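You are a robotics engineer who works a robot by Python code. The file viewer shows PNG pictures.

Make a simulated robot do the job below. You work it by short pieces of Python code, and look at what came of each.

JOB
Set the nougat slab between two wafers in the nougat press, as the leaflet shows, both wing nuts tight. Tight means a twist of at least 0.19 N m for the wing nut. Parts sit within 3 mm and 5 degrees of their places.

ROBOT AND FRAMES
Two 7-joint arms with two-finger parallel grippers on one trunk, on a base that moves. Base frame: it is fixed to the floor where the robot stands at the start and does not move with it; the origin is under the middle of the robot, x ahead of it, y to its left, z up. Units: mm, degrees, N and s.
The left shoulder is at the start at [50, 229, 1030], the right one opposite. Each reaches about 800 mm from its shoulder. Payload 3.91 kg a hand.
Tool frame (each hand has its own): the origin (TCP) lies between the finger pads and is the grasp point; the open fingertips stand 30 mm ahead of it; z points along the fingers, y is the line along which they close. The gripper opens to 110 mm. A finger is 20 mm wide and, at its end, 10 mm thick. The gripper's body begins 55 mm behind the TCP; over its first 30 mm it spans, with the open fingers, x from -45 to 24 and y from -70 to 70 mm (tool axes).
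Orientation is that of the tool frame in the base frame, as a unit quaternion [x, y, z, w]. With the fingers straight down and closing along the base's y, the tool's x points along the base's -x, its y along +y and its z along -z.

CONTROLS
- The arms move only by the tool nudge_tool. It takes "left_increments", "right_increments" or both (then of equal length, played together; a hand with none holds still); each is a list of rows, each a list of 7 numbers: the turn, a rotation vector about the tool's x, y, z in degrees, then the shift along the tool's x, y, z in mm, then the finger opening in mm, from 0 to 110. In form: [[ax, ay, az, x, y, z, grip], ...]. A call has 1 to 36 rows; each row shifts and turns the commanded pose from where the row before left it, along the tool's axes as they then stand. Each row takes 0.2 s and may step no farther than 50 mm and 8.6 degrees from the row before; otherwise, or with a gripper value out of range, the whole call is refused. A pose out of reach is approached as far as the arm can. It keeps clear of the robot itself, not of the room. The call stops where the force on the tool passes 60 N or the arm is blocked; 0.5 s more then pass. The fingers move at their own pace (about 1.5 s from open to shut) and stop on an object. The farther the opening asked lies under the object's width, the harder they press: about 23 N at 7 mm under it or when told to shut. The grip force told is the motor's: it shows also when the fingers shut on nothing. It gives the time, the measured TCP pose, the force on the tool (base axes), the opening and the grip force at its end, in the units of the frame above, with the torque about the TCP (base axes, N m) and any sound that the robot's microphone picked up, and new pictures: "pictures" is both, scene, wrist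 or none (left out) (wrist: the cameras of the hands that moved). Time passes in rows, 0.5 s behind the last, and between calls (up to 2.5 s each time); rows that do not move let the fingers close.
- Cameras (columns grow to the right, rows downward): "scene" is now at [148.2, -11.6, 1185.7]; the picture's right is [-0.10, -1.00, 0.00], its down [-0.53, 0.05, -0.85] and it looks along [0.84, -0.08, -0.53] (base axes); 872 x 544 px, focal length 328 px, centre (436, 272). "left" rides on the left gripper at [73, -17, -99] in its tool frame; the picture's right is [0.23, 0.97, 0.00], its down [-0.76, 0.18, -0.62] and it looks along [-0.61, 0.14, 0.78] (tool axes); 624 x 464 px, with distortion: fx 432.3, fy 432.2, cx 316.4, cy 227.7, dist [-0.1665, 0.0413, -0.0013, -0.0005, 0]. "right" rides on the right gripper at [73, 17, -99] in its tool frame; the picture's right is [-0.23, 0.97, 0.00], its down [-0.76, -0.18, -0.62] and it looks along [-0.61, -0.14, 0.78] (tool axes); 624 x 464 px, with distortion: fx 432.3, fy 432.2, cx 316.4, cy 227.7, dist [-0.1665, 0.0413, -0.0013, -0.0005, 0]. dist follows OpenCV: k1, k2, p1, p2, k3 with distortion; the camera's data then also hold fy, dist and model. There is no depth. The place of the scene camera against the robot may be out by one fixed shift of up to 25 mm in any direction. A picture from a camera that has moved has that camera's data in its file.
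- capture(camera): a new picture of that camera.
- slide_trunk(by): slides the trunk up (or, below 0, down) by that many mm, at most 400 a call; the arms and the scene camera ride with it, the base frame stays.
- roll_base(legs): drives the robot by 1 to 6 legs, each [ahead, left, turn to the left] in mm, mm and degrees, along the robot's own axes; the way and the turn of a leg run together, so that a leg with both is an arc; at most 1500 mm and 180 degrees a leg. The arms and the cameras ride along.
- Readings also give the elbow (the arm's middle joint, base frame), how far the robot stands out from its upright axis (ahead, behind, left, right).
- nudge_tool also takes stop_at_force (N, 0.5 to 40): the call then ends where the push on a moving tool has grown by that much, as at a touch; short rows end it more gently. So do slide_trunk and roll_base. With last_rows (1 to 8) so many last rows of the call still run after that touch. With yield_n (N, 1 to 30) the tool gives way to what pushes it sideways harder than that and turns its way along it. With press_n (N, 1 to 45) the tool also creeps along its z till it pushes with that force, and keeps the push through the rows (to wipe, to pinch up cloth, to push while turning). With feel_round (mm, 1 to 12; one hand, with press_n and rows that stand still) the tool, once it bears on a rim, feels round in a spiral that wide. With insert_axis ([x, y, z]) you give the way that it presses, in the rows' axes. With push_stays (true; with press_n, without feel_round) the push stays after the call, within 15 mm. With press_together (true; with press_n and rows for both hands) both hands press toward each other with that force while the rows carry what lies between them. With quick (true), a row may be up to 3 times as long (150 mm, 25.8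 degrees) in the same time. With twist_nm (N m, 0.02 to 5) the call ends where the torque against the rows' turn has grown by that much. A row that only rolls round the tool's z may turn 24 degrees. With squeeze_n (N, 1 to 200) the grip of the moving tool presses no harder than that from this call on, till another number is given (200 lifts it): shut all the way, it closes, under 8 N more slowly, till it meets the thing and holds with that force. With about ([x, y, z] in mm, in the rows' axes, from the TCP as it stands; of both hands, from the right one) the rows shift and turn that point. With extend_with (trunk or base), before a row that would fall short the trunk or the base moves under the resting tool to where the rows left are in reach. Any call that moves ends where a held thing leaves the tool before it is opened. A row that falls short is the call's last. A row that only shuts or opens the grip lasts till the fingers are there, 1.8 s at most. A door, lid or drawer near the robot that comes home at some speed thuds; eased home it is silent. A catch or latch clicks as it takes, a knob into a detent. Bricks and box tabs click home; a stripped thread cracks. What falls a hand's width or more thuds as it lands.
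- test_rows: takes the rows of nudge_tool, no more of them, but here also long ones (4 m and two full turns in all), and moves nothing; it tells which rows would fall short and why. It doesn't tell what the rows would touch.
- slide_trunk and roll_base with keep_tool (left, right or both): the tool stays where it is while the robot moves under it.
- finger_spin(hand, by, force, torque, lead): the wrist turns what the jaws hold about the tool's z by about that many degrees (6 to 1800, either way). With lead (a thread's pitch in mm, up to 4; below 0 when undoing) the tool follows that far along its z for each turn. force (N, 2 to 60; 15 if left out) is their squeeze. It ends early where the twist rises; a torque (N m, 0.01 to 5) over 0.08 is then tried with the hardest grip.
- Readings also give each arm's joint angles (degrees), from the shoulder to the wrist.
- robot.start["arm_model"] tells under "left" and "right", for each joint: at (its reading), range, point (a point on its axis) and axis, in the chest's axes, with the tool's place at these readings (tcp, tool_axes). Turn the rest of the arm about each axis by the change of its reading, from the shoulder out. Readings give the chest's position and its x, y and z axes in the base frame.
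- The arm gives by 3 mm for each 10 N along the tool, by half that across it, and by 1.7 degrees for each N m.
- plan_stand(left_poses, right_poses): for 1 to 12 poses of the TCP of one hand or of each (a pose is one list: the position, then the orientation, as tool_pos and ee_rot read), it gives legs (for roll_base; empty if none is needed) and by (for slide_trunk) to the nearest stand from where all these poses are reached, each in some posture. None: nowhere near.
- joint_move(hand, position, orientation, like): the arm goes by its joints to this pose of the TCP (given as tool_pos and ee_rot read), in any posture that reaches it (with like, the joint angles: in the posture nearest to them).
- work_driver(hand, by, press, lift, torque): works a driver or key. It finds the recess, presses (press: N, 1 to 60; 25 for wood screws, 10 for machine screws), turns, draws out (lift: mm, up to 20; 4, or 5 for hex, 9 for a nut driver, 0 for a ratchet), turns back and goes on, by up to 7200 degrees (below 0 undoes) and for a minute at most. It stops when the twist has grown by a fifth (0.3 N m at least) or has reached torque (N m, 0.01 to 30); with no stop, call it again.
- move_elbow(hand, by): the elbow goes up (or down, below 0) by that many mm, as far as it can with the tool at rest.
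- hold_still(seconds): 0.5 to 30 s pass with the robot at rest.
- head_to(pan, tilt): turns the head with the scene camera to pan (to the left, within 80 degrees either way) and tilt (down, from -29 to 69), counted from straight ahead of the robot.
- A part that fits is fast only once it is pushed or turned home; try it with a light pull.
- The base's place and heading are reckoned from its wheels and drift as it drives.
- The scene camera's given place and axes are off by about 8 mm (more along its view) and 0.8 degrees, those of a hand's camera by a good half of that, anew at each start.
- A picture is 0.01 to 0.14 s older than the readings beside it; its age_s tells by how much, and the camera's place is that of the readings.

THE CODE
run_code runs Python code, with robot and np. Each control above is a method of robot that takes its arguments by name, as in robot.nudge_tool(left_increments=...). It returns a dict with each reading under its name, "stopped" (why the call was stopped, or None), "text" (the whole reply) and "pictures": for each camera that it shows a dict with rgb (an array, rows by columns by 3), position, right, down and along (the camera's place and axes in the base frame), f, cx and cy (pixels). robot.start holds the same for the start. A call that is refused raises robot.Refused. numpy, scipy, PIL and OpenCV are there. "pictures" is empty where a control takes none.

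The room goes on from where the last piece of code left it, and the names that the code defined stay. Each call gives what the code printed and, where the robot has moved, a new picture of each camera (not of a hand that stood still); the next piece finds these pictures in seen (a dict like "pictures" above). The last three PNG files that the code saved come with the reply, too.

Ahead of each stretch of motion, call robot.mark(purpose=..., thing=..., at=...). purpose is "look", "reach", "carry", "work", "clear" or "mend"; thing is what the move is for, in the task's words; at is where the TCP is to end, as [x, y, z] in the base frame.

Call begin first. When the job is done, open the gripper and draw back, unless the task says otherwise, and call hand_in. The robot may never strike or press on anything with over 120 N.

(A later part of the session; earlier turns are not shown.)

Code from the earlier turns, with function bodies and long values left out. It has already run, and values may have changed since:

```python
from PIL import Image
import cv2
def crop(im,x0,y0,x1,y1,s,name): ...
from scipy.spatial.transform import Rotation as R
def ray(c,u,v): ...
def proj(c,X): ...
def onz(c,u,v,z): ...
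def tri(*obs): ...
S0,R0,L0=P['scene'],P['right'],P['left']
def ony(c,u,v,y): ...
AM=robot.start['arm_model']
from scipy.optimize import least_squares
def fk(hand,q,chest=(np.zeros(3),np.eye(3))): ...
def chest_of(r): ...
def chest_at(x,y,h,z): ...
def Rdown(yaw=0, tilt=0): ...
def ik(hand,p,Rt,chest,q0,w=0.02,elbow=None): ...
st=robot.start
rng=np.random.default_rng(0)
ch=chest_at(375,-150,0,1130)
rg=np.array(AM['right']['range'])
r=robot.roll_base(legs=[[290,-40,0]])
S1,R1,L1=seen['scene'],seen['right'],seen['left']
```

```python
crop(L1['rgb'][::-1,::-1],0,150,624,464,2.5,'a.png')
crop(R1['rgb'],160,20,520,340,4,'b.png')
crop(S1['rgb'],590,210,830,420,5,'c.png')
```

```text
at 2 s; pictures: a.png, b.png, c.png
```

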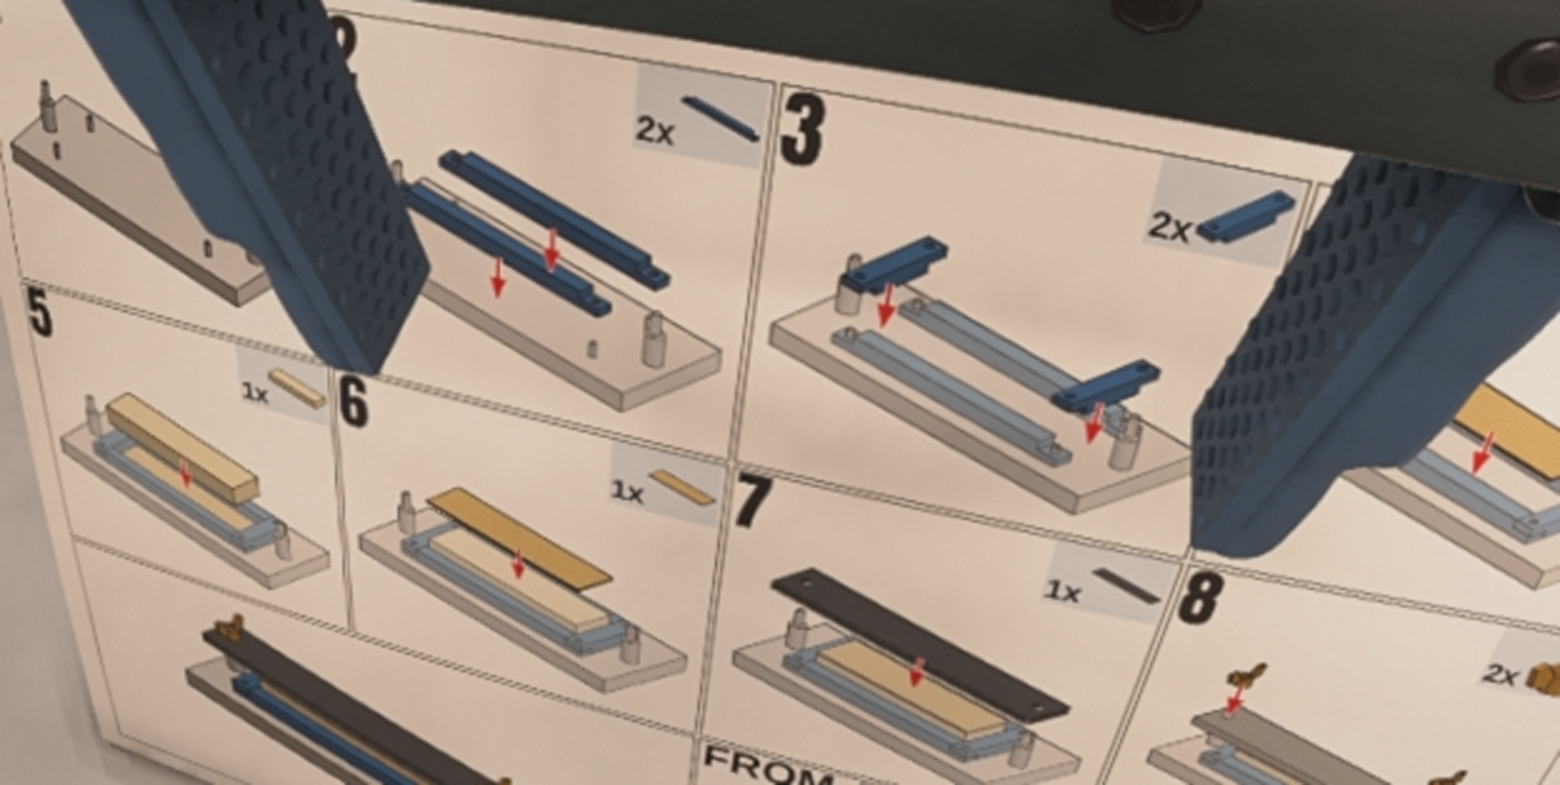

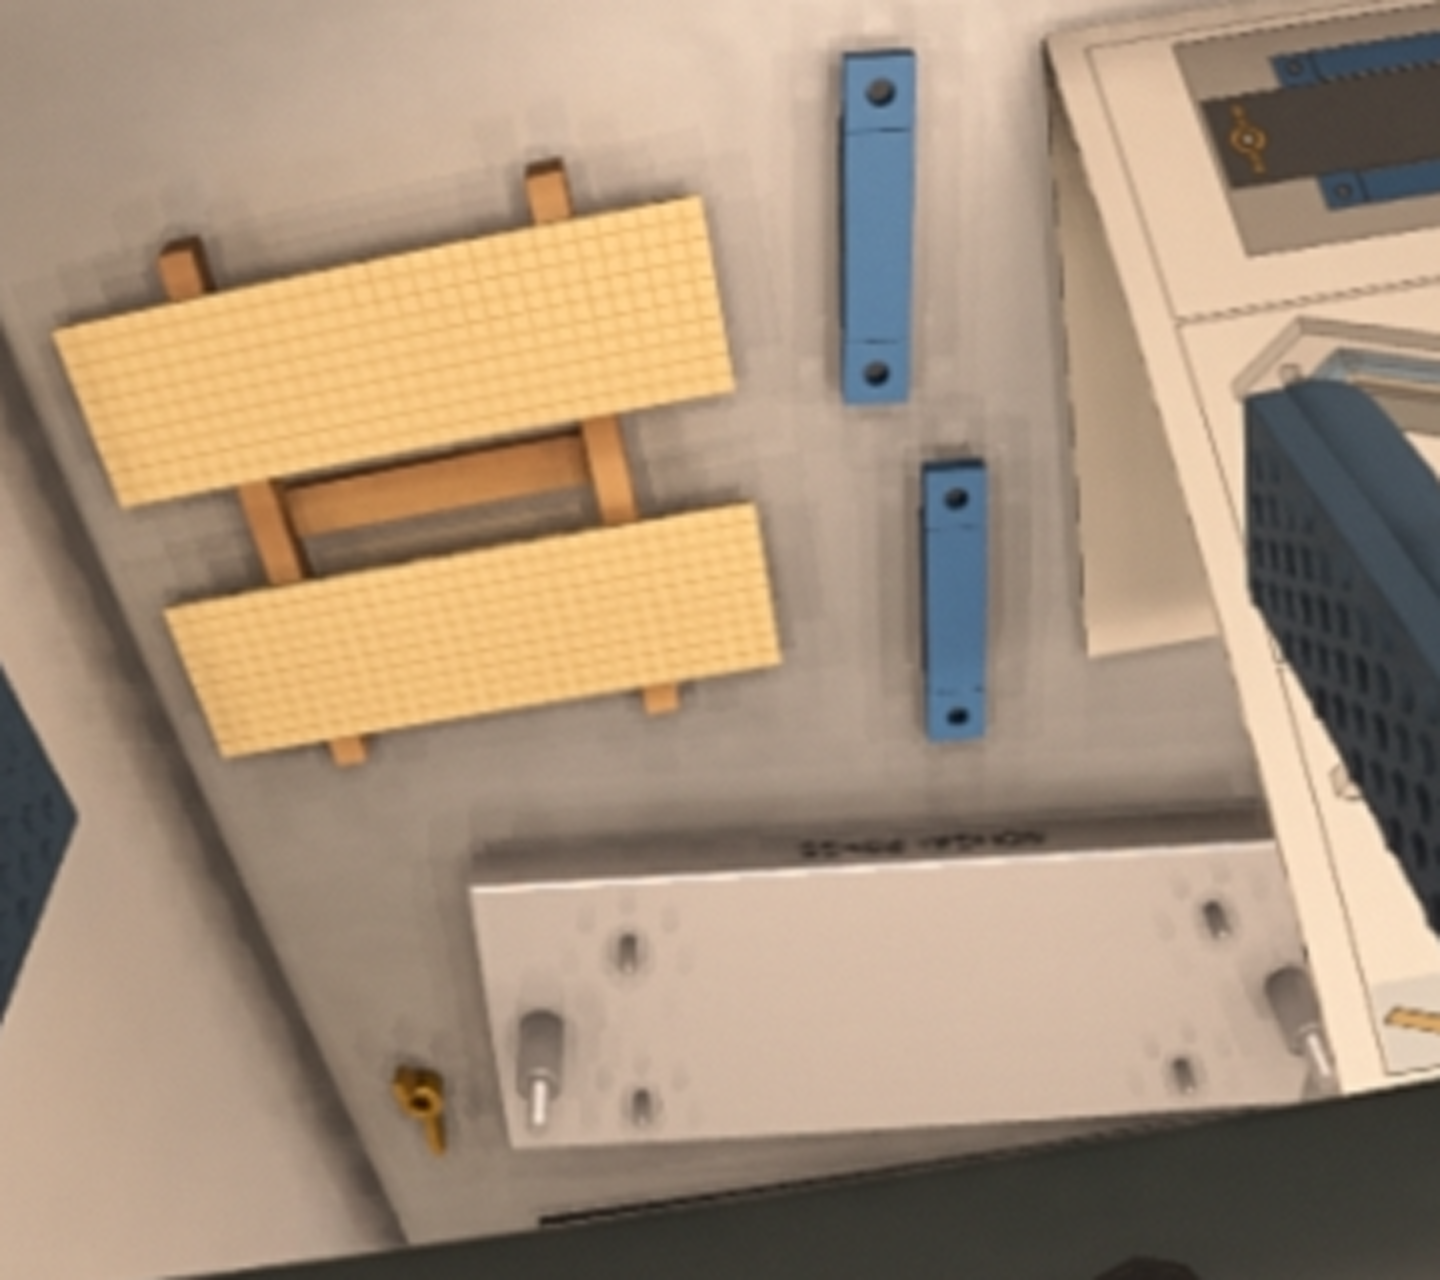

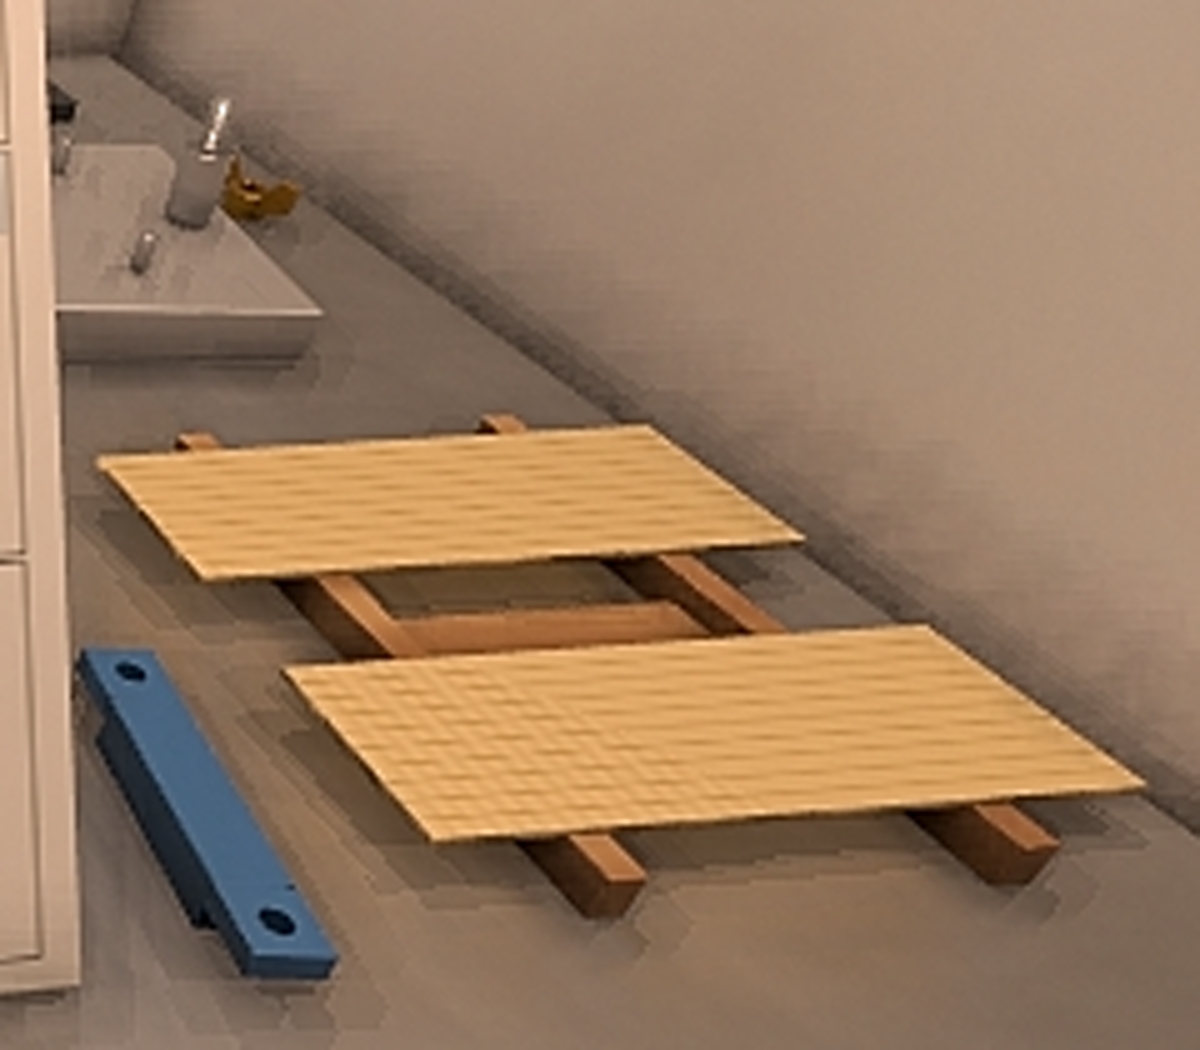

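```python
robot.mark(purpose='look',thing='parts behind the leaflet',at=[705,-68,1393])
r=robot.slide_trunk(by=250)
print(r['text'])
```

```text
time: 6.0
left_tool_pos: [703.7, -68.4, 1393.7]
left_ee_rot: [-0.002, 1.0, 0.0, 0.0]
left_wrist_force: [0.6, 0.9, -0.2]
left_torque: [0.01, 0.0, -0.03]
left_opening: 109.9
left_finger_force: 0.1
left_joint angles: [121.8, 1.9, -76.6, 63.6, -65.4, 115.2, -108.9]
left_elbow: [597.9, 179.8, 1447.0]
right_tool_pos: [595.1, -360.4, 1463.3]
right_ee_rot: [0.0, 1.0, 0.0, 0.0]
right_wrist_force: [0.2, 0.8, 0.3]
right_torque: [0.02, -0.03, 0.0]
right_opening: 109.8
right_finger_force: 0.1
right_joint angles: [3.0, 139.5, 31.0, 89.5, 145.0, -112.6, 24.7]
right_elbow: [343.5, -463.2, 1524.4]
trunk travel left (down, up): [-500.0, 3.0]
robot x, y, heading: [291.4, -42.9, -0.1]
stands out: [460.0, 295.0, 295.0, 496.0]
chest position: [289.8, -39.3, 1279.2]
chest axes: [[1.0, 0.0005, -0.0001], [-0.0005, 1.0, 0.0], [0.0001, 0.0, 1.0]]
head pan, tilt: [-5.6, 32.2]
at 6 s; pictures: scene, right, left
```

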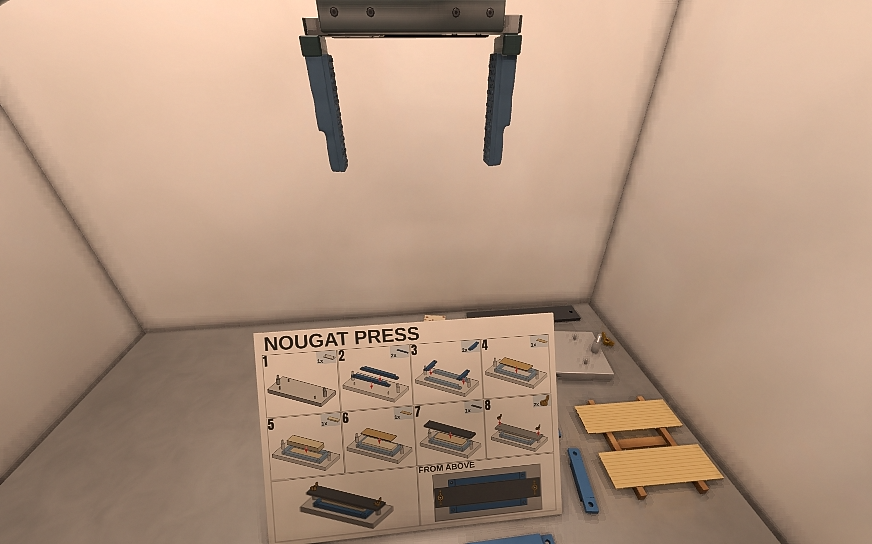

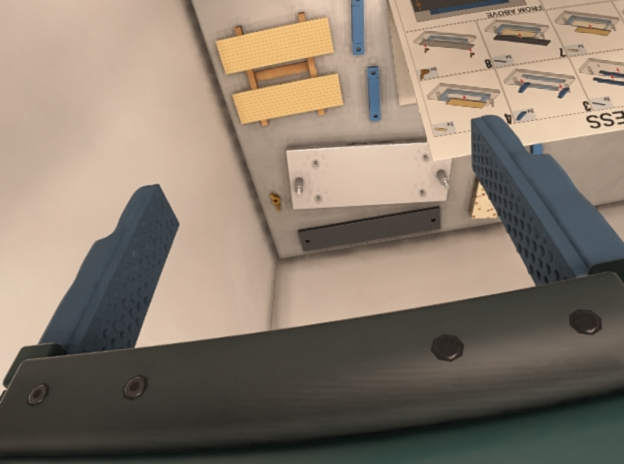

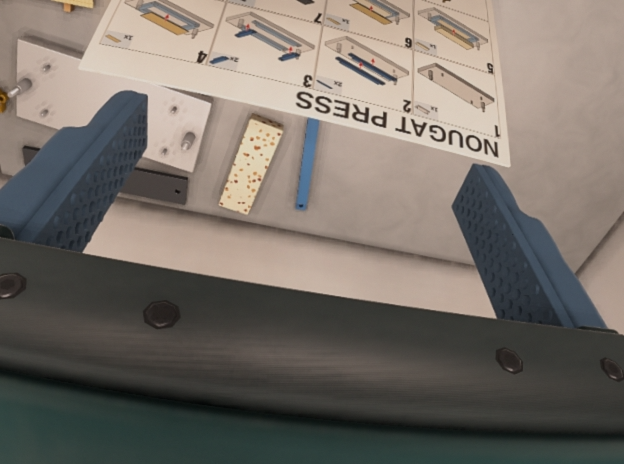

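```python
S2,R2,L2=seen['scene'],seen['right'],seen['left']
crop(L2['rgb'],0,20,340,240,4,'a.png')
crop(R2['rgb'],200,0,560,270,4,'b.png')
def ortho(c,z,x0,x1,y0,y1,s=2,grid=50):
    xs=np.arange(x1,x0,-1/s);ys=np.arange(y1,y0,-1/s)
    Y,X=np.meshgrid(ys,xs)
    uv=proj(c,np.stack([X.ravel(),Y.ravel(),np.full(X.size,z)],1)).astype(np.float32)
    im=cv2.remap(c['rgb'],uv[:,0].reshape(X.shape),uv[:,1].reshape(X.shape),cv2.INTER_CUBIC)
    if grid:
        for x in range(int(np.ceil(x0/grid))*grid,int(x1),grid):
            v=int(round((x1-x)*s));cv2.line(im,(0,v),(12,v),(0,255,0),1);cv2.putText(im,str(x),(14,v+4),0,0.4,(0,255,0),1)
            for y in range(int(np.ceil(y0/grid))*grid,int(y1),grid):
                u=int(round((y1-y)*s));cv2.drawMarker(im,(u,v),(0,255,0),cv2.MARKER_CROSS,5,1)
        for y in range(int(np.ceil(y0/grid))*grid,int(y1),grid):
            u=int(round((y1-y)*s));cv2.putText(im,str(y),(u-14,12),0,0.4,(0,255,0),1)
    return im
def save(im,n): Image.fromarray(np.ascontiguousarray(im)).save(n)
print('pin FR',tri((R1,316.5,257),(R2,316,163),(L2,47,67)))
print('base FR top corner',tri((R1,278,241.5),(R2,286,150),(L2,18,39)))
print('short hole',tri((R1,380,43),(R0,380.5,260.5)))
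print('wafer c',tri((R1,174,102.5),(R0,230.5,291),(R2,216,42)))
print('table corner',tri((R1,126,16),(R0,196,237)))
print('leaflet TR',tri((R2,434,162),(L2,79,69)), tri((S1,596,127),(S2,554,313)))
print('leaflet TL',tri((S1,175,137),(S2,253,333),(L2,511,167)))
save(np.vstack([ortho(L2,860,850,1200,-600,100),ortho(R2,860,650,1200,-600,100)]),'c.png')
```

```text
pin FR (array([ 895.4, -429.7,  893.5]), [0.3, 1.9, 1.6])
base FR top corner (array([ 861.8, -474.2,  888.2]), [1.5, 2.0, 1.4])
short hole (array([ 647.7, -308.9,  876.8]), [1.0, 1.0])
wafer c (array([ 659. , -533.1,  876. ]), [1.2, 0.4, 0.8])
table corner (array([ 562.6, -550.8,  859.8]), [0.2, 0.2])
leaflet TR (array([ 791.1, -265.1, 1128.1]), [3.2, 3.2]) (array([ 791.3, -256.6, 1131.2]), [1.7, 1.7])
leaflet TL (array([ 793.2,  160.3, 1126.9]), [3.5, 3.2, 6.7])
at 6 s; pictures: a.png, b.png, c.png
```

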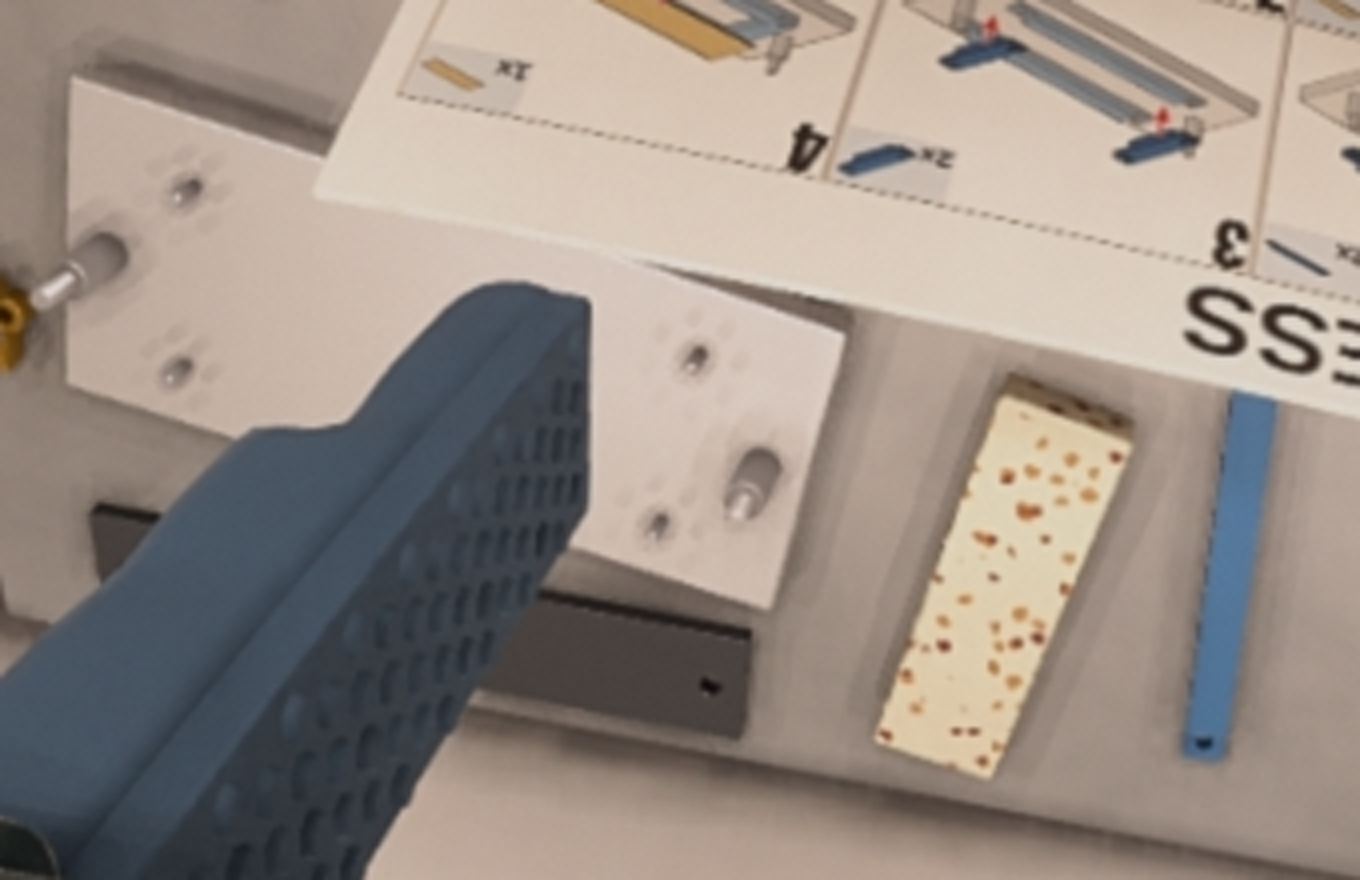

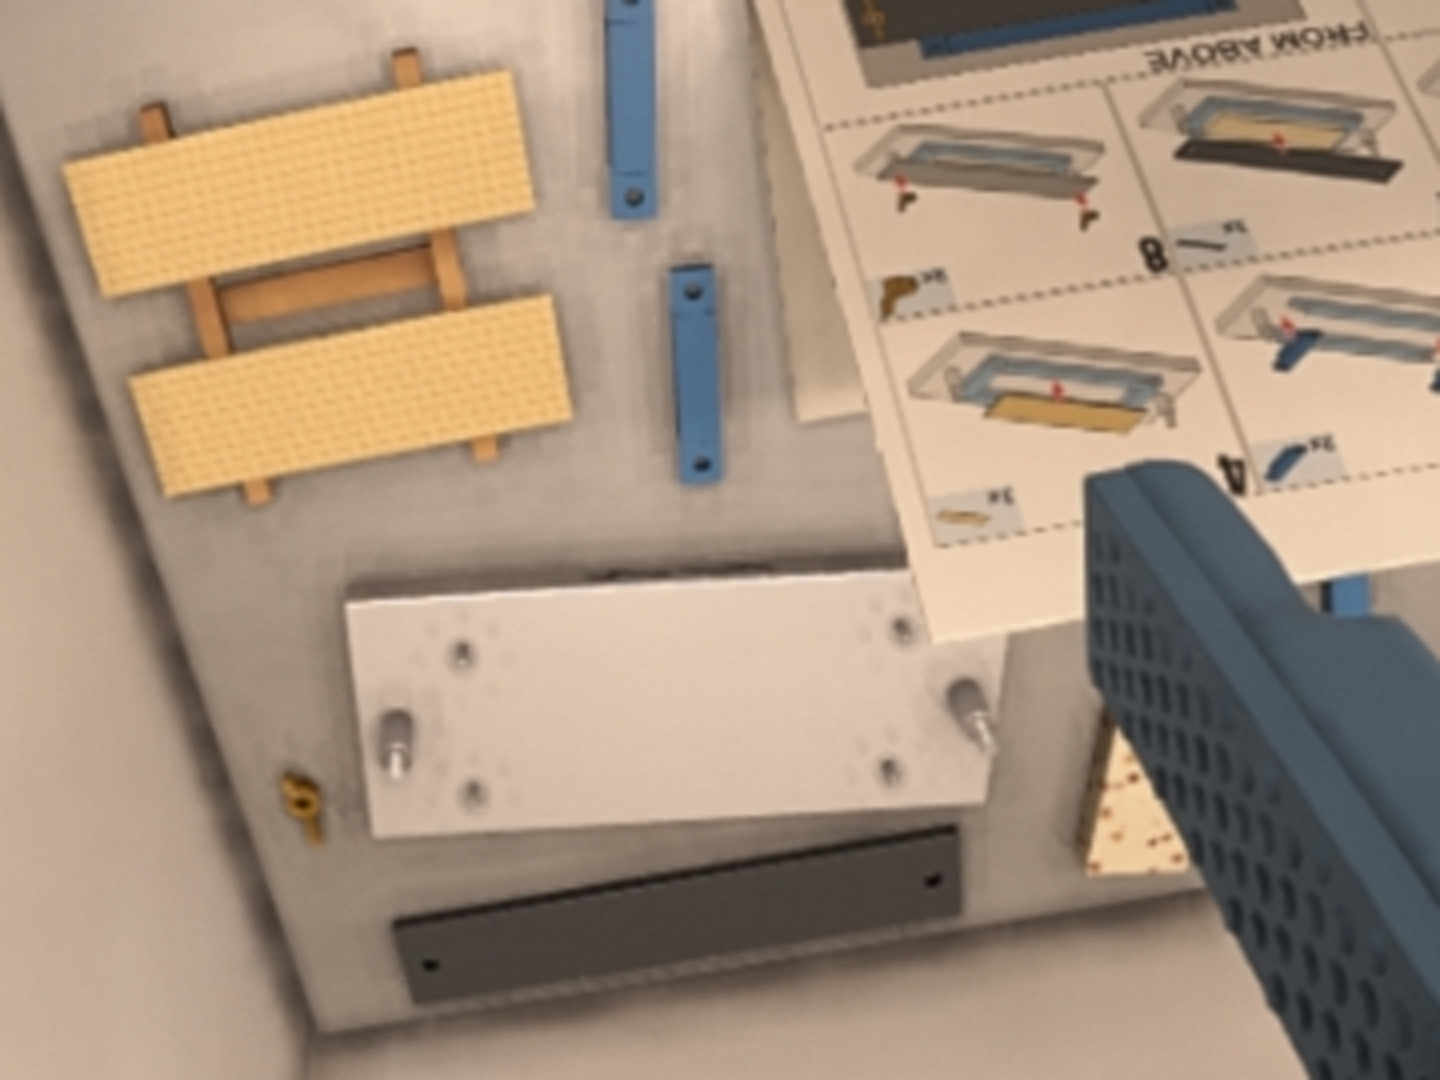

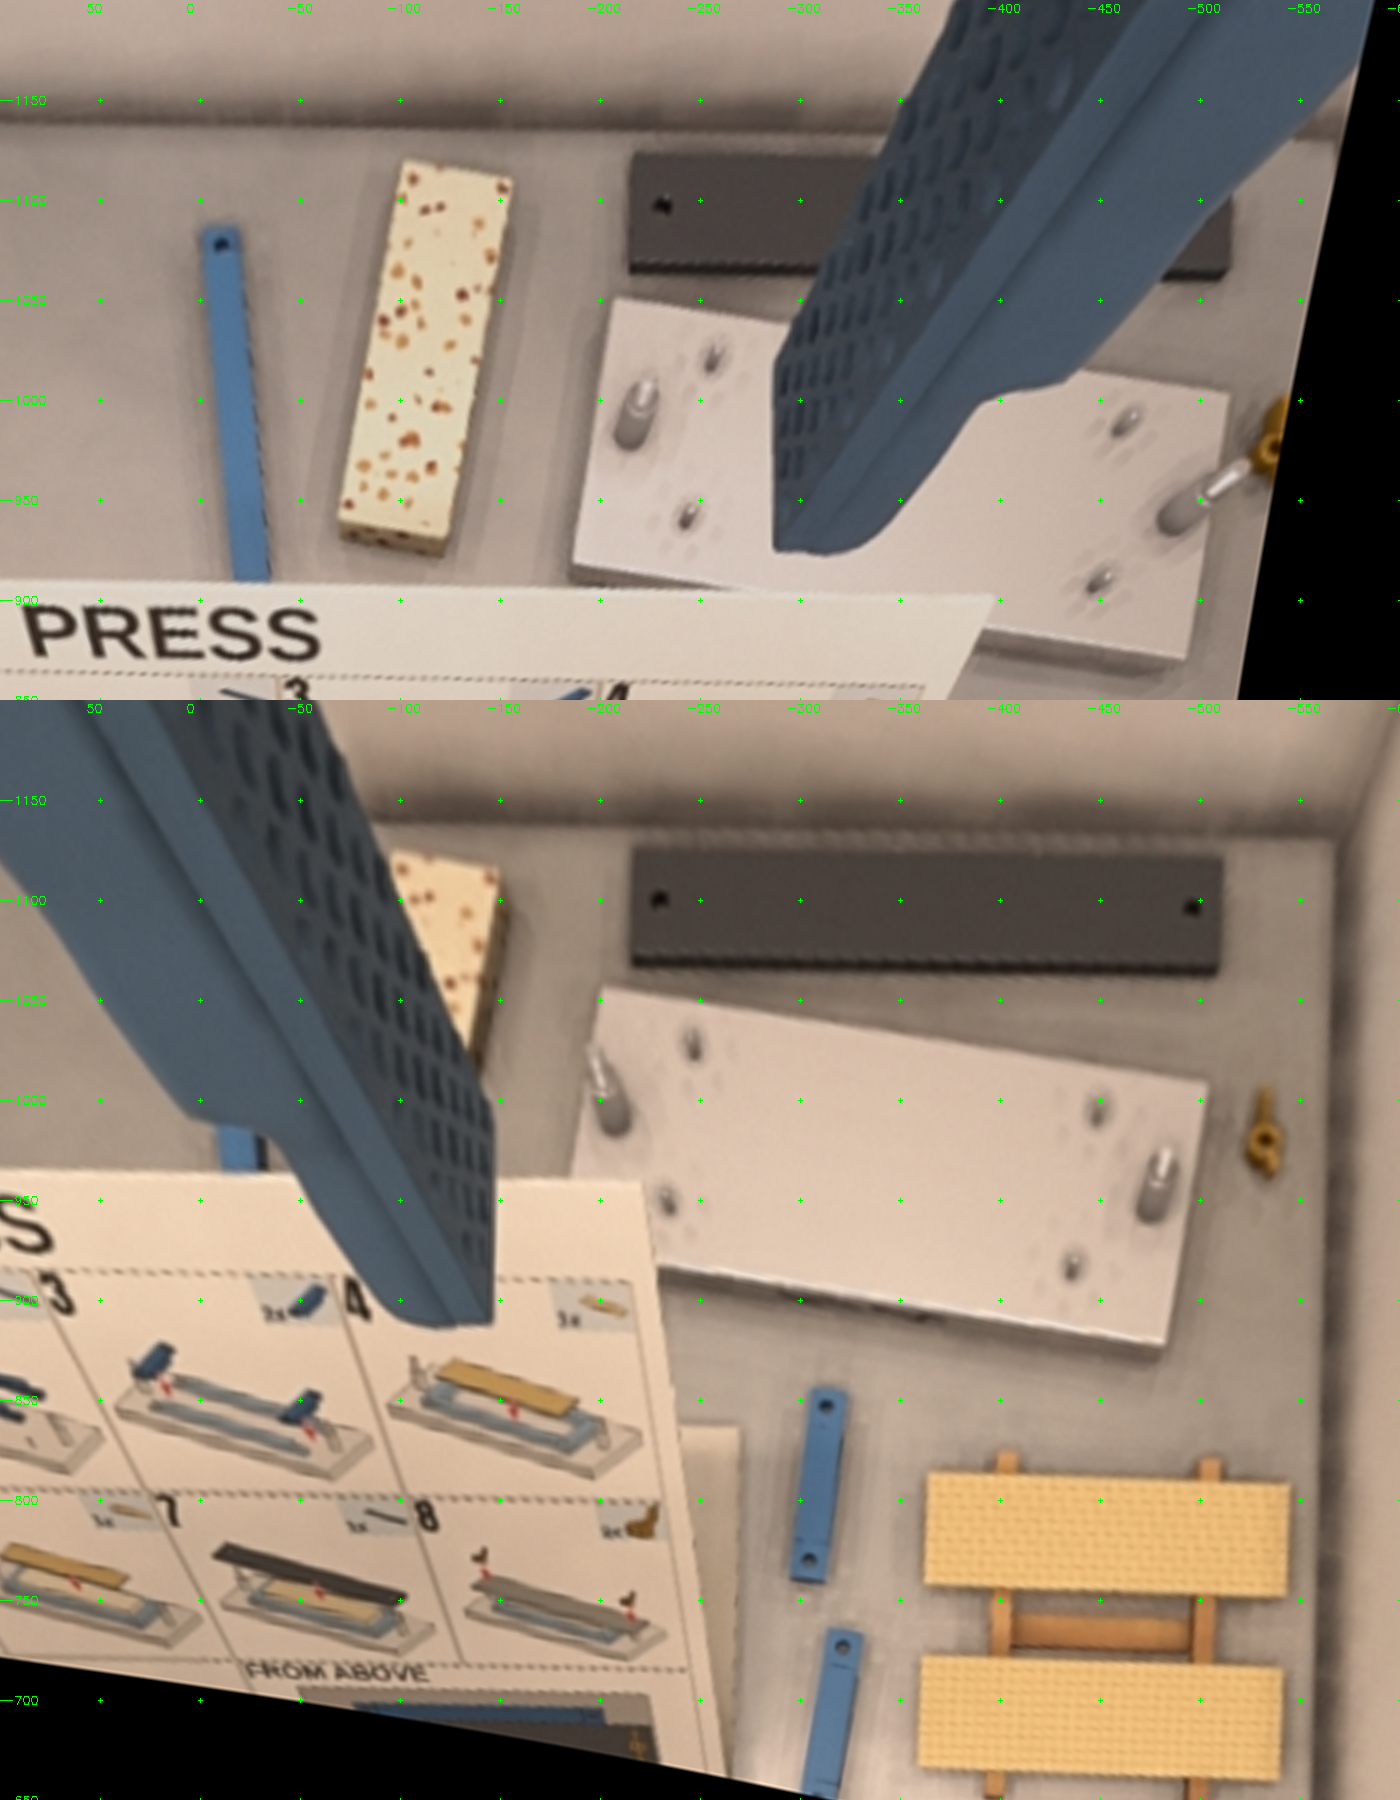

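```python
def vline(obs):
    A=[];b=[]
    for c,u,v in obs:
        o,d=ray(c,u,v);n=np.array([-d[1],d[0]]);n/=np.linalg.norm(n);A.append(n);b.append(n@o[:2])
    A=np.array(A);b=np.array(b);x=np.linalg.lstsq(A,b,rcond=None)[0];return x,A@x-b
def darkline(c,pts,w=8):
    g=cv2.GaussianBlur(c['rgb'].astype(float).mean(2),(0,0),1.0);out=[]
    for u,v in pts:
        s=g[v-2:v+3,u-w:u+w+1].mean(0);out.append((c,u-w+int(s.argmin()),v))
    print([(o[1],o[2]) for o in out]);return out
o=darkline(R2,[(275,280),(273,300),(271,320)])+darkline(S2,[(597,275),(620,200),(650,100),(674,20)])+darkline(S1,[(620,200),(650,100),(674,20)])+darkline(S0,[(582,160),(594,100),(609,20)])
print(vline(o))
print('table BR', tri((R2,280,258),(S2,589,303)),onz(R2,280,258,860),onz(S2,589,303,860))
o=darkline(S2,[(125,305),(75,225),(20,138)])+darkline(S1,[(80,228),(50,180),(15,125)])+darkline(S0,[(172,180),(138,100),(105,20)])
print(vline(o))
save(np.hstack([cv2.resize(R2['rgb'][200:340,220:360],None,fx=5,fy=5,interpolation=cv2.INTER_CUBIC),cv2.resize(S2['rgb'][240:380,520:660],None,fx=5,fy=5,interpolation=cv2.INTER_CUBIC)]),'a.png')
```

```text
[(275, 280), (273, 300), (271, 320)]
[(598, 275), (620, 200), (649, 100), (673, 20)]
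[(620, 200), (649, 100), (673, 20)]
[(579, 160), (592, 100), (609, 20)]
(array([1193.1, -590.8]), array([  5.3,   5.3,   5.4,   7.5,   4.3,   0.5,  -0.5,   4.5,   0.7,  -0.3,  -8.9, -10.4, -12.9]))
table BR (array([1142.9, -567.4,  852. ]), [4.6, 4.6]) [1130.6 -566.2  860. ] [1139.3 -560.2  860. ]
[(126, 305), (75, 225), (20, 138)]
[(78, 228), (47, 180), (13, 125)]
[(174, 180), (139, 100), (105, 20)]
(array([1141.5,  638.9]), array([-0.3, -0.6, -0.2,  0.5, -0.2,  0.8,  0.9, -0.7, -0.2]))
at 6 s; pictures: a.png
```

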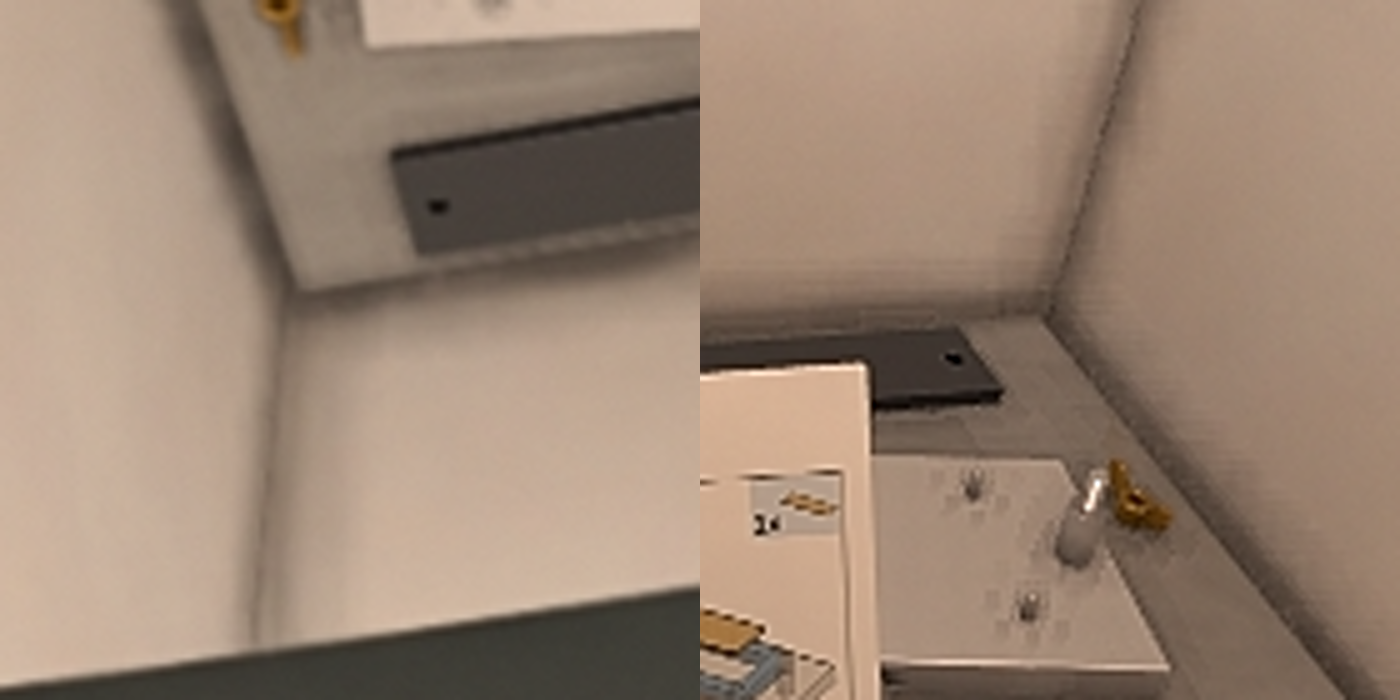

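```python
def quat(Rm): return list(R.from_matrix(Rm).as_quat())
def pose(p,yaw=0,tilt=0): return [float(a) for a in p]+[float(a) for a in quat(Rdown(yaw,tilt))]
for ps in ([pose([1092,-361,890],0)],[pose([1092,-361,890],0),pose([975,-18,890]),pose([973,-528,890],-90),pose([617,-127,890],90),pose([686,-445,890],90)],[pose([1200,-361,890],0)],[pose([1250,-361,890],0)],[pose([1000,-700,890],0)],[pose([800,-900,890],0)]):
    r=robot.plan_stand(right_poses=ps)
    print([p[:3] for p in ps], r if r is None else r['text'])
print(robot.test_rows(right_increments=[[0,0,0,-200,0,200,110]]))
def onx(c,u,v,x):
    o,d=ray(c,u,v);return o+d*(x-o[0])/d[0]
for n,(u,v) in dict(railL=(318,25),railR=(505,25),capL=(303,20),capR=(523,18),tipL=(347,170),tipR=(484,163),blockL=(301,36),blockR=(521,36),fL=(307,58),fR=(517,58)).items():
    print(n,onx(S0,u,v,415-24)-np.array([415.2,-27.6,1143.5]),onx(S0,u,v,415-10)-np.array([415.2,-27.6,1143.5]))
crop(S2['rgb'],280,0,550,190,5,'a.png')
```

```text
[[1092.0, -361.0, 890.0]] legs: [[75.0, -150.0, 0.0], [0.0, 0.0, 60.0]]
by: -300.0
[[1092.0, -361.0, 890.0], [975.0, -18.0, 890.0], [973.0, -528.0, 890.0], [617.0, -127.0, 890.0], [686.0, -445.0, 890.0]] legs: None
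by: None
[[1200.0, -361.0, 890.0]] legs: None
by: None
[[1250.0, -361.0, 890.0]] legs: None
by: None
[[1000.0, -700.0, 890.0]] legs: None
by: None
[[800.0, -900.0, 890.0]] legs: [[150.0, -150.0, 0.0]]
by: -200.0
{'stopped': None, 'text': 'every row is in reach', 'every row is in reach': '', 'pictures': {}}
railL [-24.2  61.1  62.3] [-10.2  63.7  63.5]
railR [-24.2 -49.8  63.3] [-10.2 -53.6  64.5]
capL [-24.2  69.1  64.6] [-10.2  72.1  65.9]
capR [-24.2 -60.5  66.7] [-10.2 -64.9  68.1]
tipL [-24.2  56.4 -20.9] [-10.2  58.7 -24.5]
tipR [-24.2 -43.3 -18.4] [-10.2 -46.7 -21.9]
blockL [-24.2  71.8  57.1] [-10.2  75.   57.9]
blockR [-24.2 -60.5  57.9] [-10.2 -64.9  58.8]
fL [-24.2  70.6  46.3] [-10.2  73.7  46.5]
fR [-24.2 -59.5  46.5] [-10.2 -63.8  46.8]
at 6 s; pictures: scene, a.png
```

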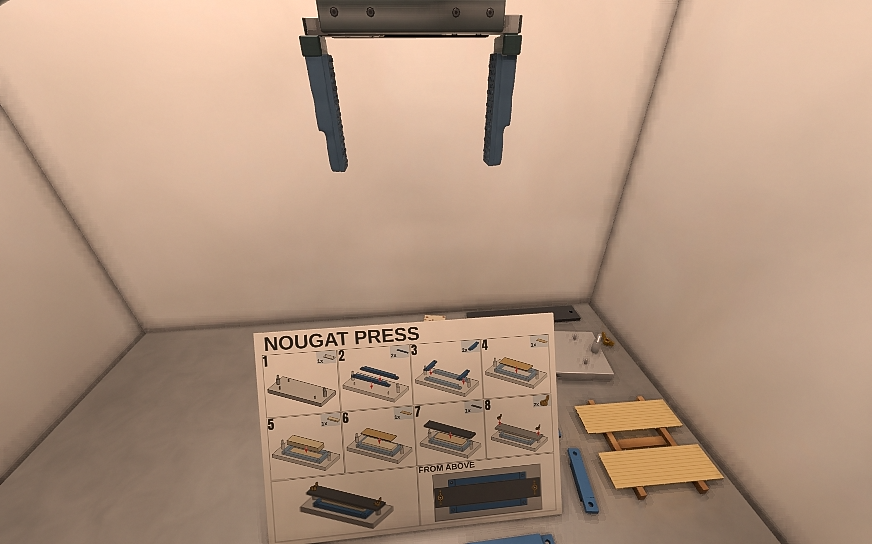

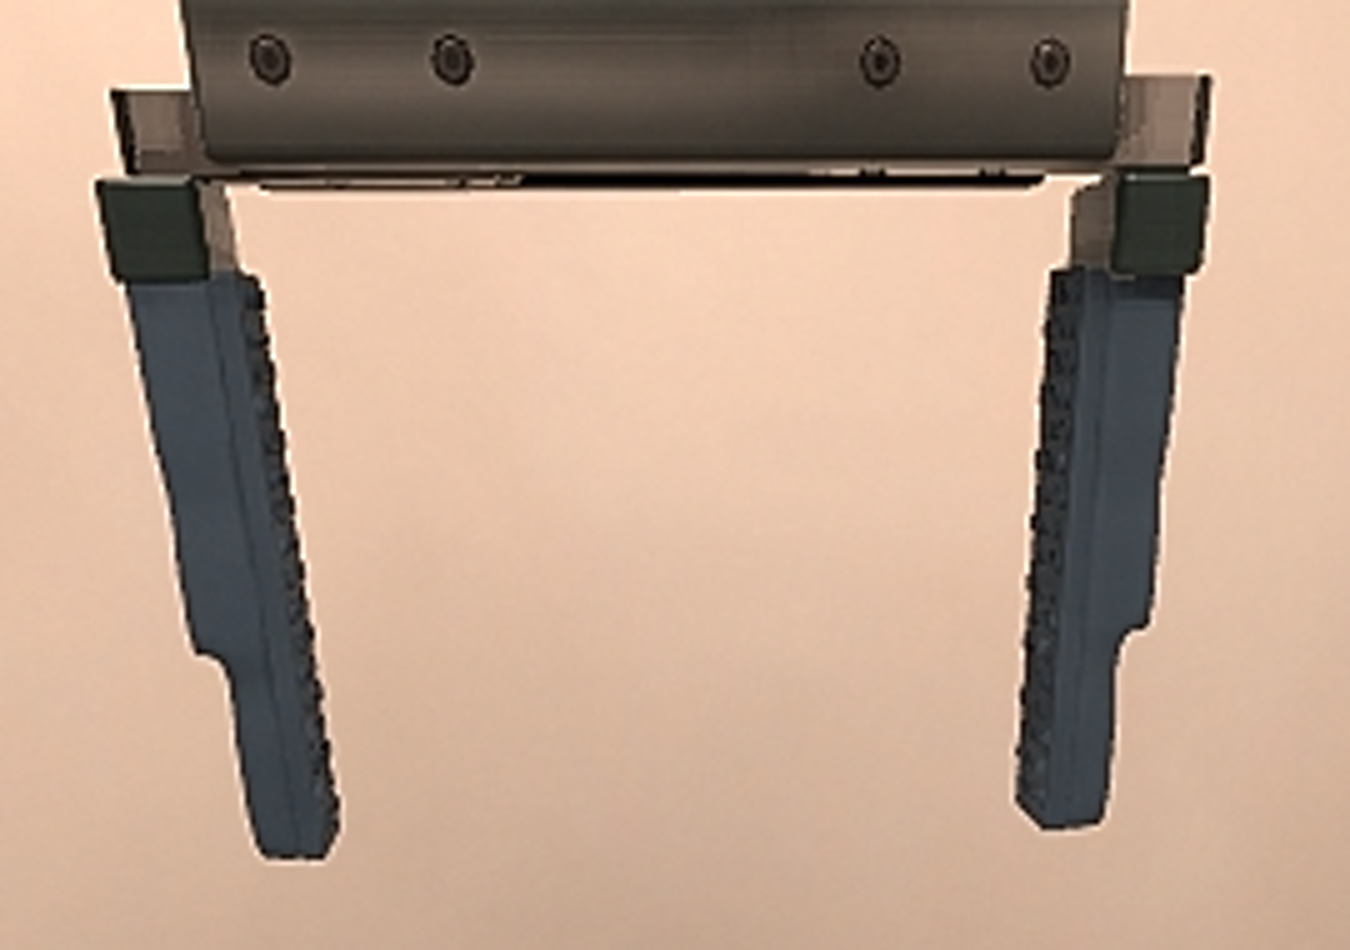

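```python
# obstacle distance model
def d_env(Pn):
    Pn=np.atleast_2d(Pn);x,y,z=Pn.T
    dw=(y-(-561-0.0264*(x-562)))      # right wall (10 mm beyond the table edge)
    db=(1141+0.0200*(y+566))-x        # back wall
    a=np.array([655,860.]);b=np.array([793,1130.]);ab=b-a
    t=np.clip(((x-a[0])*ab[0]+(z-a[1])*ab[1])/(ab@ab),0,1)
    dl=np.sqrt((x-a[0]-t*ab[0])**2+(z-a[1]-t*ab[1])**2+np.maximum(0,np.maximum(-265-y,y-168))**2)
    dt=np.sqrt(np.maximum(0,558-x)**2+np.maximum(0,z-860)**2)
    return np.stack([dw,db,dl,dt],1)
def arm_spheres(pts):
    S=[];
    for t in np.linspace(0,1,7): S.append(np.r_[pts[1]+t*(pts[3]-pts[1]),70])
    for t in np.linspace(0.15,1,8): S.append(np.r_[pts[3]+t*(pts[5]-pts[3]),58-10*t])
    return np.array(S)
def arm_clear(pts):
    S=arm_spheres(pts);return (d_env(S[:,:3])-S[:,3:4]).min(0)
# analytic-ish swivel sweep using numeric IK is slow; use sphere geometry for a first pass
Lu=np.linalg.norm(np.array(AM['right']['point'][3])-AM['right']['point'][1]);Lf=np.linalg.norm(np.array(AM['right']['point'][5])-AM['right']['point'][3]);print(Lu,Lf)
qs=np.array(AM['right']['at']);
for e in (2,20,40,60,90,120,144):
    q=qs.copy();q[3]=e;pts=fk('right',q)[2];print(e,np.linalg.norm(pts[5]-pts[1]))
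T=dict(bar1=(617,-127,893),bar2=(975,-18,893),pf=(912,-338,915),pb=(988,-350,915),s1=(683,-315,893),s2=(803,-310,893),sl=(965,-243,915),sr=(933,-441,915),w1=(686,-445,903),w2=(778,-450,903),nou=(1018,-110,900),plate=(1090,-361,892),nut1=(973,-528,895),postR=(928,-472,965),postL=(970,-208,965),nut2=(865,-100,895))
def sweep(sh,w):
    d=np.linalg.norm(w-sh)
    if d>603 or d<215: return None
    u=(w-sh)/d;a=(Lu**2-Lf**2+d*d)/(2*d);h=np.sqrt(max(Lu**2-a*a,0))
    e1=np.array([0,0,1.])-u*u[2];e1/=np.linalg.norm(e1);e2=np.cross(u,e1)
    out=[]
    for s in range(-180,180,15):
        el=sh+a*u+h*(np.cos(np.radians(s))*e1+np.sin(np.radians(s))*e2)
        pts=np.zeros((7,3));pts[1]=sh;pts[3]=el;pts[5]=w
        out.append((s,arm_clear(pts)[[0,2,3]].min()))
    return d,out
for st_ in [(400,-150,30,1280),(380,-200,45,1280),(440,-170,15,1230),(420,-150,35,1230)]:
    c,C=chest_at(*st_);sh=c+C@np.array([50,-229,0]);print(st_,sh)
    for n,p in T.items():
        s=sweep(sh,np.array(p)+[0,0,190.])
        print('  ',n,None if s is None else (round(s[0]),[a for a,b in s[1] if b>10]))
```

```text
310.6515894052371 300.70676746624775
2 610.6534575635213
20 607.7279629257366
40 586.9471385652758
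60 548.337834544854
90 459.70454971936704
120 339.7710871775213
144 226.75165127907124
(400, -150, 30, 1280) [ 557.8 -323.3 1280. ]
   bar1 (284, [-180, -165, -150, -135, -120, -105, -90, -75, -60, -45, -30, -15, 0, 15, 30, 45, 60, 135, 150, 165])
   bar2 (553, [-45, -30, -15, 0, 15, 30, 45, 60, 75])
   pf (395, [-180, -75, -60, -45, -30, -15, 0, 15, 30, 150, 165])
   pb (465, [-75, -60, -45, -30, -15, 0, 15, 30, 45, 135, 150, 165])
   s1 (234, [-180, -165, -150, -135, -120, -105, -90, -75, -60, -45, -30, -15, 0, 15, 30, 150, 165])
   s2 (315, [])
   sl (450, [-75, -60, -45, -30, -15, 0, 15, 30, 45, 60, 75, 90, 105, 120, 135, 150])
   sr (430, [-180, -75, -60, -45, -30, -15, 0, 15, 150, 165])
   w1 (257, [-180, -165, -150, -75, -60, -45, -30, -15, 135, 150, 165])
   w2 (315, [-180, -165, -150, -60, -45, -30, -15, 0, 150, 165])
   nou (542, [-60, -45, -30, -15, 0, 15, 30, 45, 60, 75, 90, 105])
   plate (569, [-75, -60, -45, -30, -15, 0, 15, 30, 45, 60, 75, 90, 105, 120, 135, 150, 165])
   nut1 (502, [])
   postR (418, [-180, -90, -75, -60, -45, -30, -15, 0, 15, 150, 165])
   postL (446, [-90, -75, -60, -45, -30, -15, 0, 15, 30, 45, 60, 75, 90, 105, 120, 135, 150])
   nut2 (427, [0, 15, 30, 45, 60, 75])
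(380, -200, 45, 1280) [ 577.3 -326.6 1280. ]
   bar1 (283, [-180, -165, -150, -135, -120, -105, -90, -75, -60, -45, -30, -15, 0, 15, 30, 45, 60, 150, 165])
   bar2 (541, [-45, -30, -15, 0, 15, 30, 45, 60, 75])
   pf (378, [-180, -75, -60, -45, -30, -15, 0, 15, 30, 150, 165])
   pb (447, [-75, -60, -45, -30, -15, 0, 15, 30, 135, 150, 165])
   s1 (224, [-180, -165, -150, -135, -120, -105, -90, -75, -60, -45, 0, 15, 30, 165])
   s2 (300, [])
   sl (434, [-75, -60, -45, -30, -15, 0, 15, 30, 45, 60, 75, 120, 135, 150, 165])
   sr (413, [-180, -75, -60, -45, -30, -15, 0, 15, 150, 165])
   w1 (247, [-180, -165, -150, -75, -60, -45, -30, 135, 150, 165])
   w2 (301, [-180, -165, -75, -60, -45, -30, -15, 0, 150, 165])
   nou (527, [-60, -45, -30, -15, 0, 15, 30, 45, 60, 75, 90, 105, 120])
   plate (551, [-75, -60, -45, -30, -15, 0, 15, 30, 45, 60, 75, 90, 105, 120, 135, 150, 165])
   nut1 (485, [])
   postR (400, [-180, -90, -75, -60, -45, -30, -15, 0, 15, 165])
   postL (429, [-90, -75, -60, -45, -30, -15, 0, 15, 30, 45, 60, 75, 90, 105, 120, 135, 150])
   nut2 (415, [0, 15, 30, 45, 60, 75, 90])
(440, -170, 15, 1230) [ 547.6 -378.3 1230. ]
   bar1 (299, [-165, -150, -135, -120, -105, -90, -75, -60, -45, -30, -15, 0, 15, 30, 45, 60, 150])
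   bar2 (578, [-30, -15, 0, 15, 30, 45])
   pf (387, [-180, -60, -45, -30, -15, 0, 15, 30, 150, 165])
   pb (459, [-180, -75, -60, -45, -30, -15, 0, 15, 30, 150, 165])
   s1 None
   s2 (303, [])
   sl (456, [-60, -45, -30, -15, 0, 15, 30, 45, 60, 120, 135, 150, 165])
   sr (410, [-180, -75, -60, -45, -30, -15, 0, 15, 165])
   w1 None
   w2 (278, [-150, -60, -45, -30, -15, 0])
   nou (559, [-45, -30, -15, 0, 15, 30, 45, 60, 75, 90, 105, 120])
   plate (563, [-180, -165, -60, -45, -30, -15, 0, 15, 30, 45, 60, 75, 105, 120, 135, 150, 165])
   nut1 (474, [])
   postR (399, [-180, -165, -75, -60, -45, -30, -15, 0, 165])
   postL (462, [-75, -60, -45, -30, -15, 0, 15, 30, 45, 60, 75, 90, 105, 120, 135, 150, 165])
   nut2 (446, [30, 45, 60, 75])
(420, -150, 35, 1230) [ 592.3 -308.9 1230. ]
   bar1 (235, [-165, -150, -135, -120, -105, -90, -75, -60, -45, -30, -15, 0, 15, 30, 45, 60])
   bar2 (503, [-45, -30, -15, 0, 15, 30, 45, 60, 75])
   pf (344, [-75, -60, -45, -30, -15, 0, 15, 30, 150])
   pb (417, [-75, -60, -45, -30, -15, 0, 15, 30, 135, 150, 165])
   s1 None
   s2 (257, [])
   sl (399, [-75, -60, -45, -30, -15, 0, 15, 30, 45, 60, 120, 135, 150])
   sr (386, [-180, -75, -60, -45, -30, -15, 0, 15, 150, 165])
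   w1 None
   w2 (270, [-75, -60, -45, -30, -15, 0, 150])
   nou (490, [-60, -45, -30, -15, 0, 15, 30, 45, 60, 75, 90, 105, 120])
   plate (522, [-60, -45, -30, -15, 0, 15, 30, 45, 60, 105, 120, 135, 150, 165])
   nut1 (463, [])
   postR (381, [-180, -75, -60, -45, -30, -15, 0, 15, 150, 165])
   postL (398, [-75, -60, -45, -30, -15, 0, 15, 30, 45, 60, 75, 90, 105, 120, 135, 150])
   nut2 (373, [0, 15, 30, 45, 60, 75, 90, 105, 120, 135])
at 6 s; pictures: none, as the robot has not moved
```

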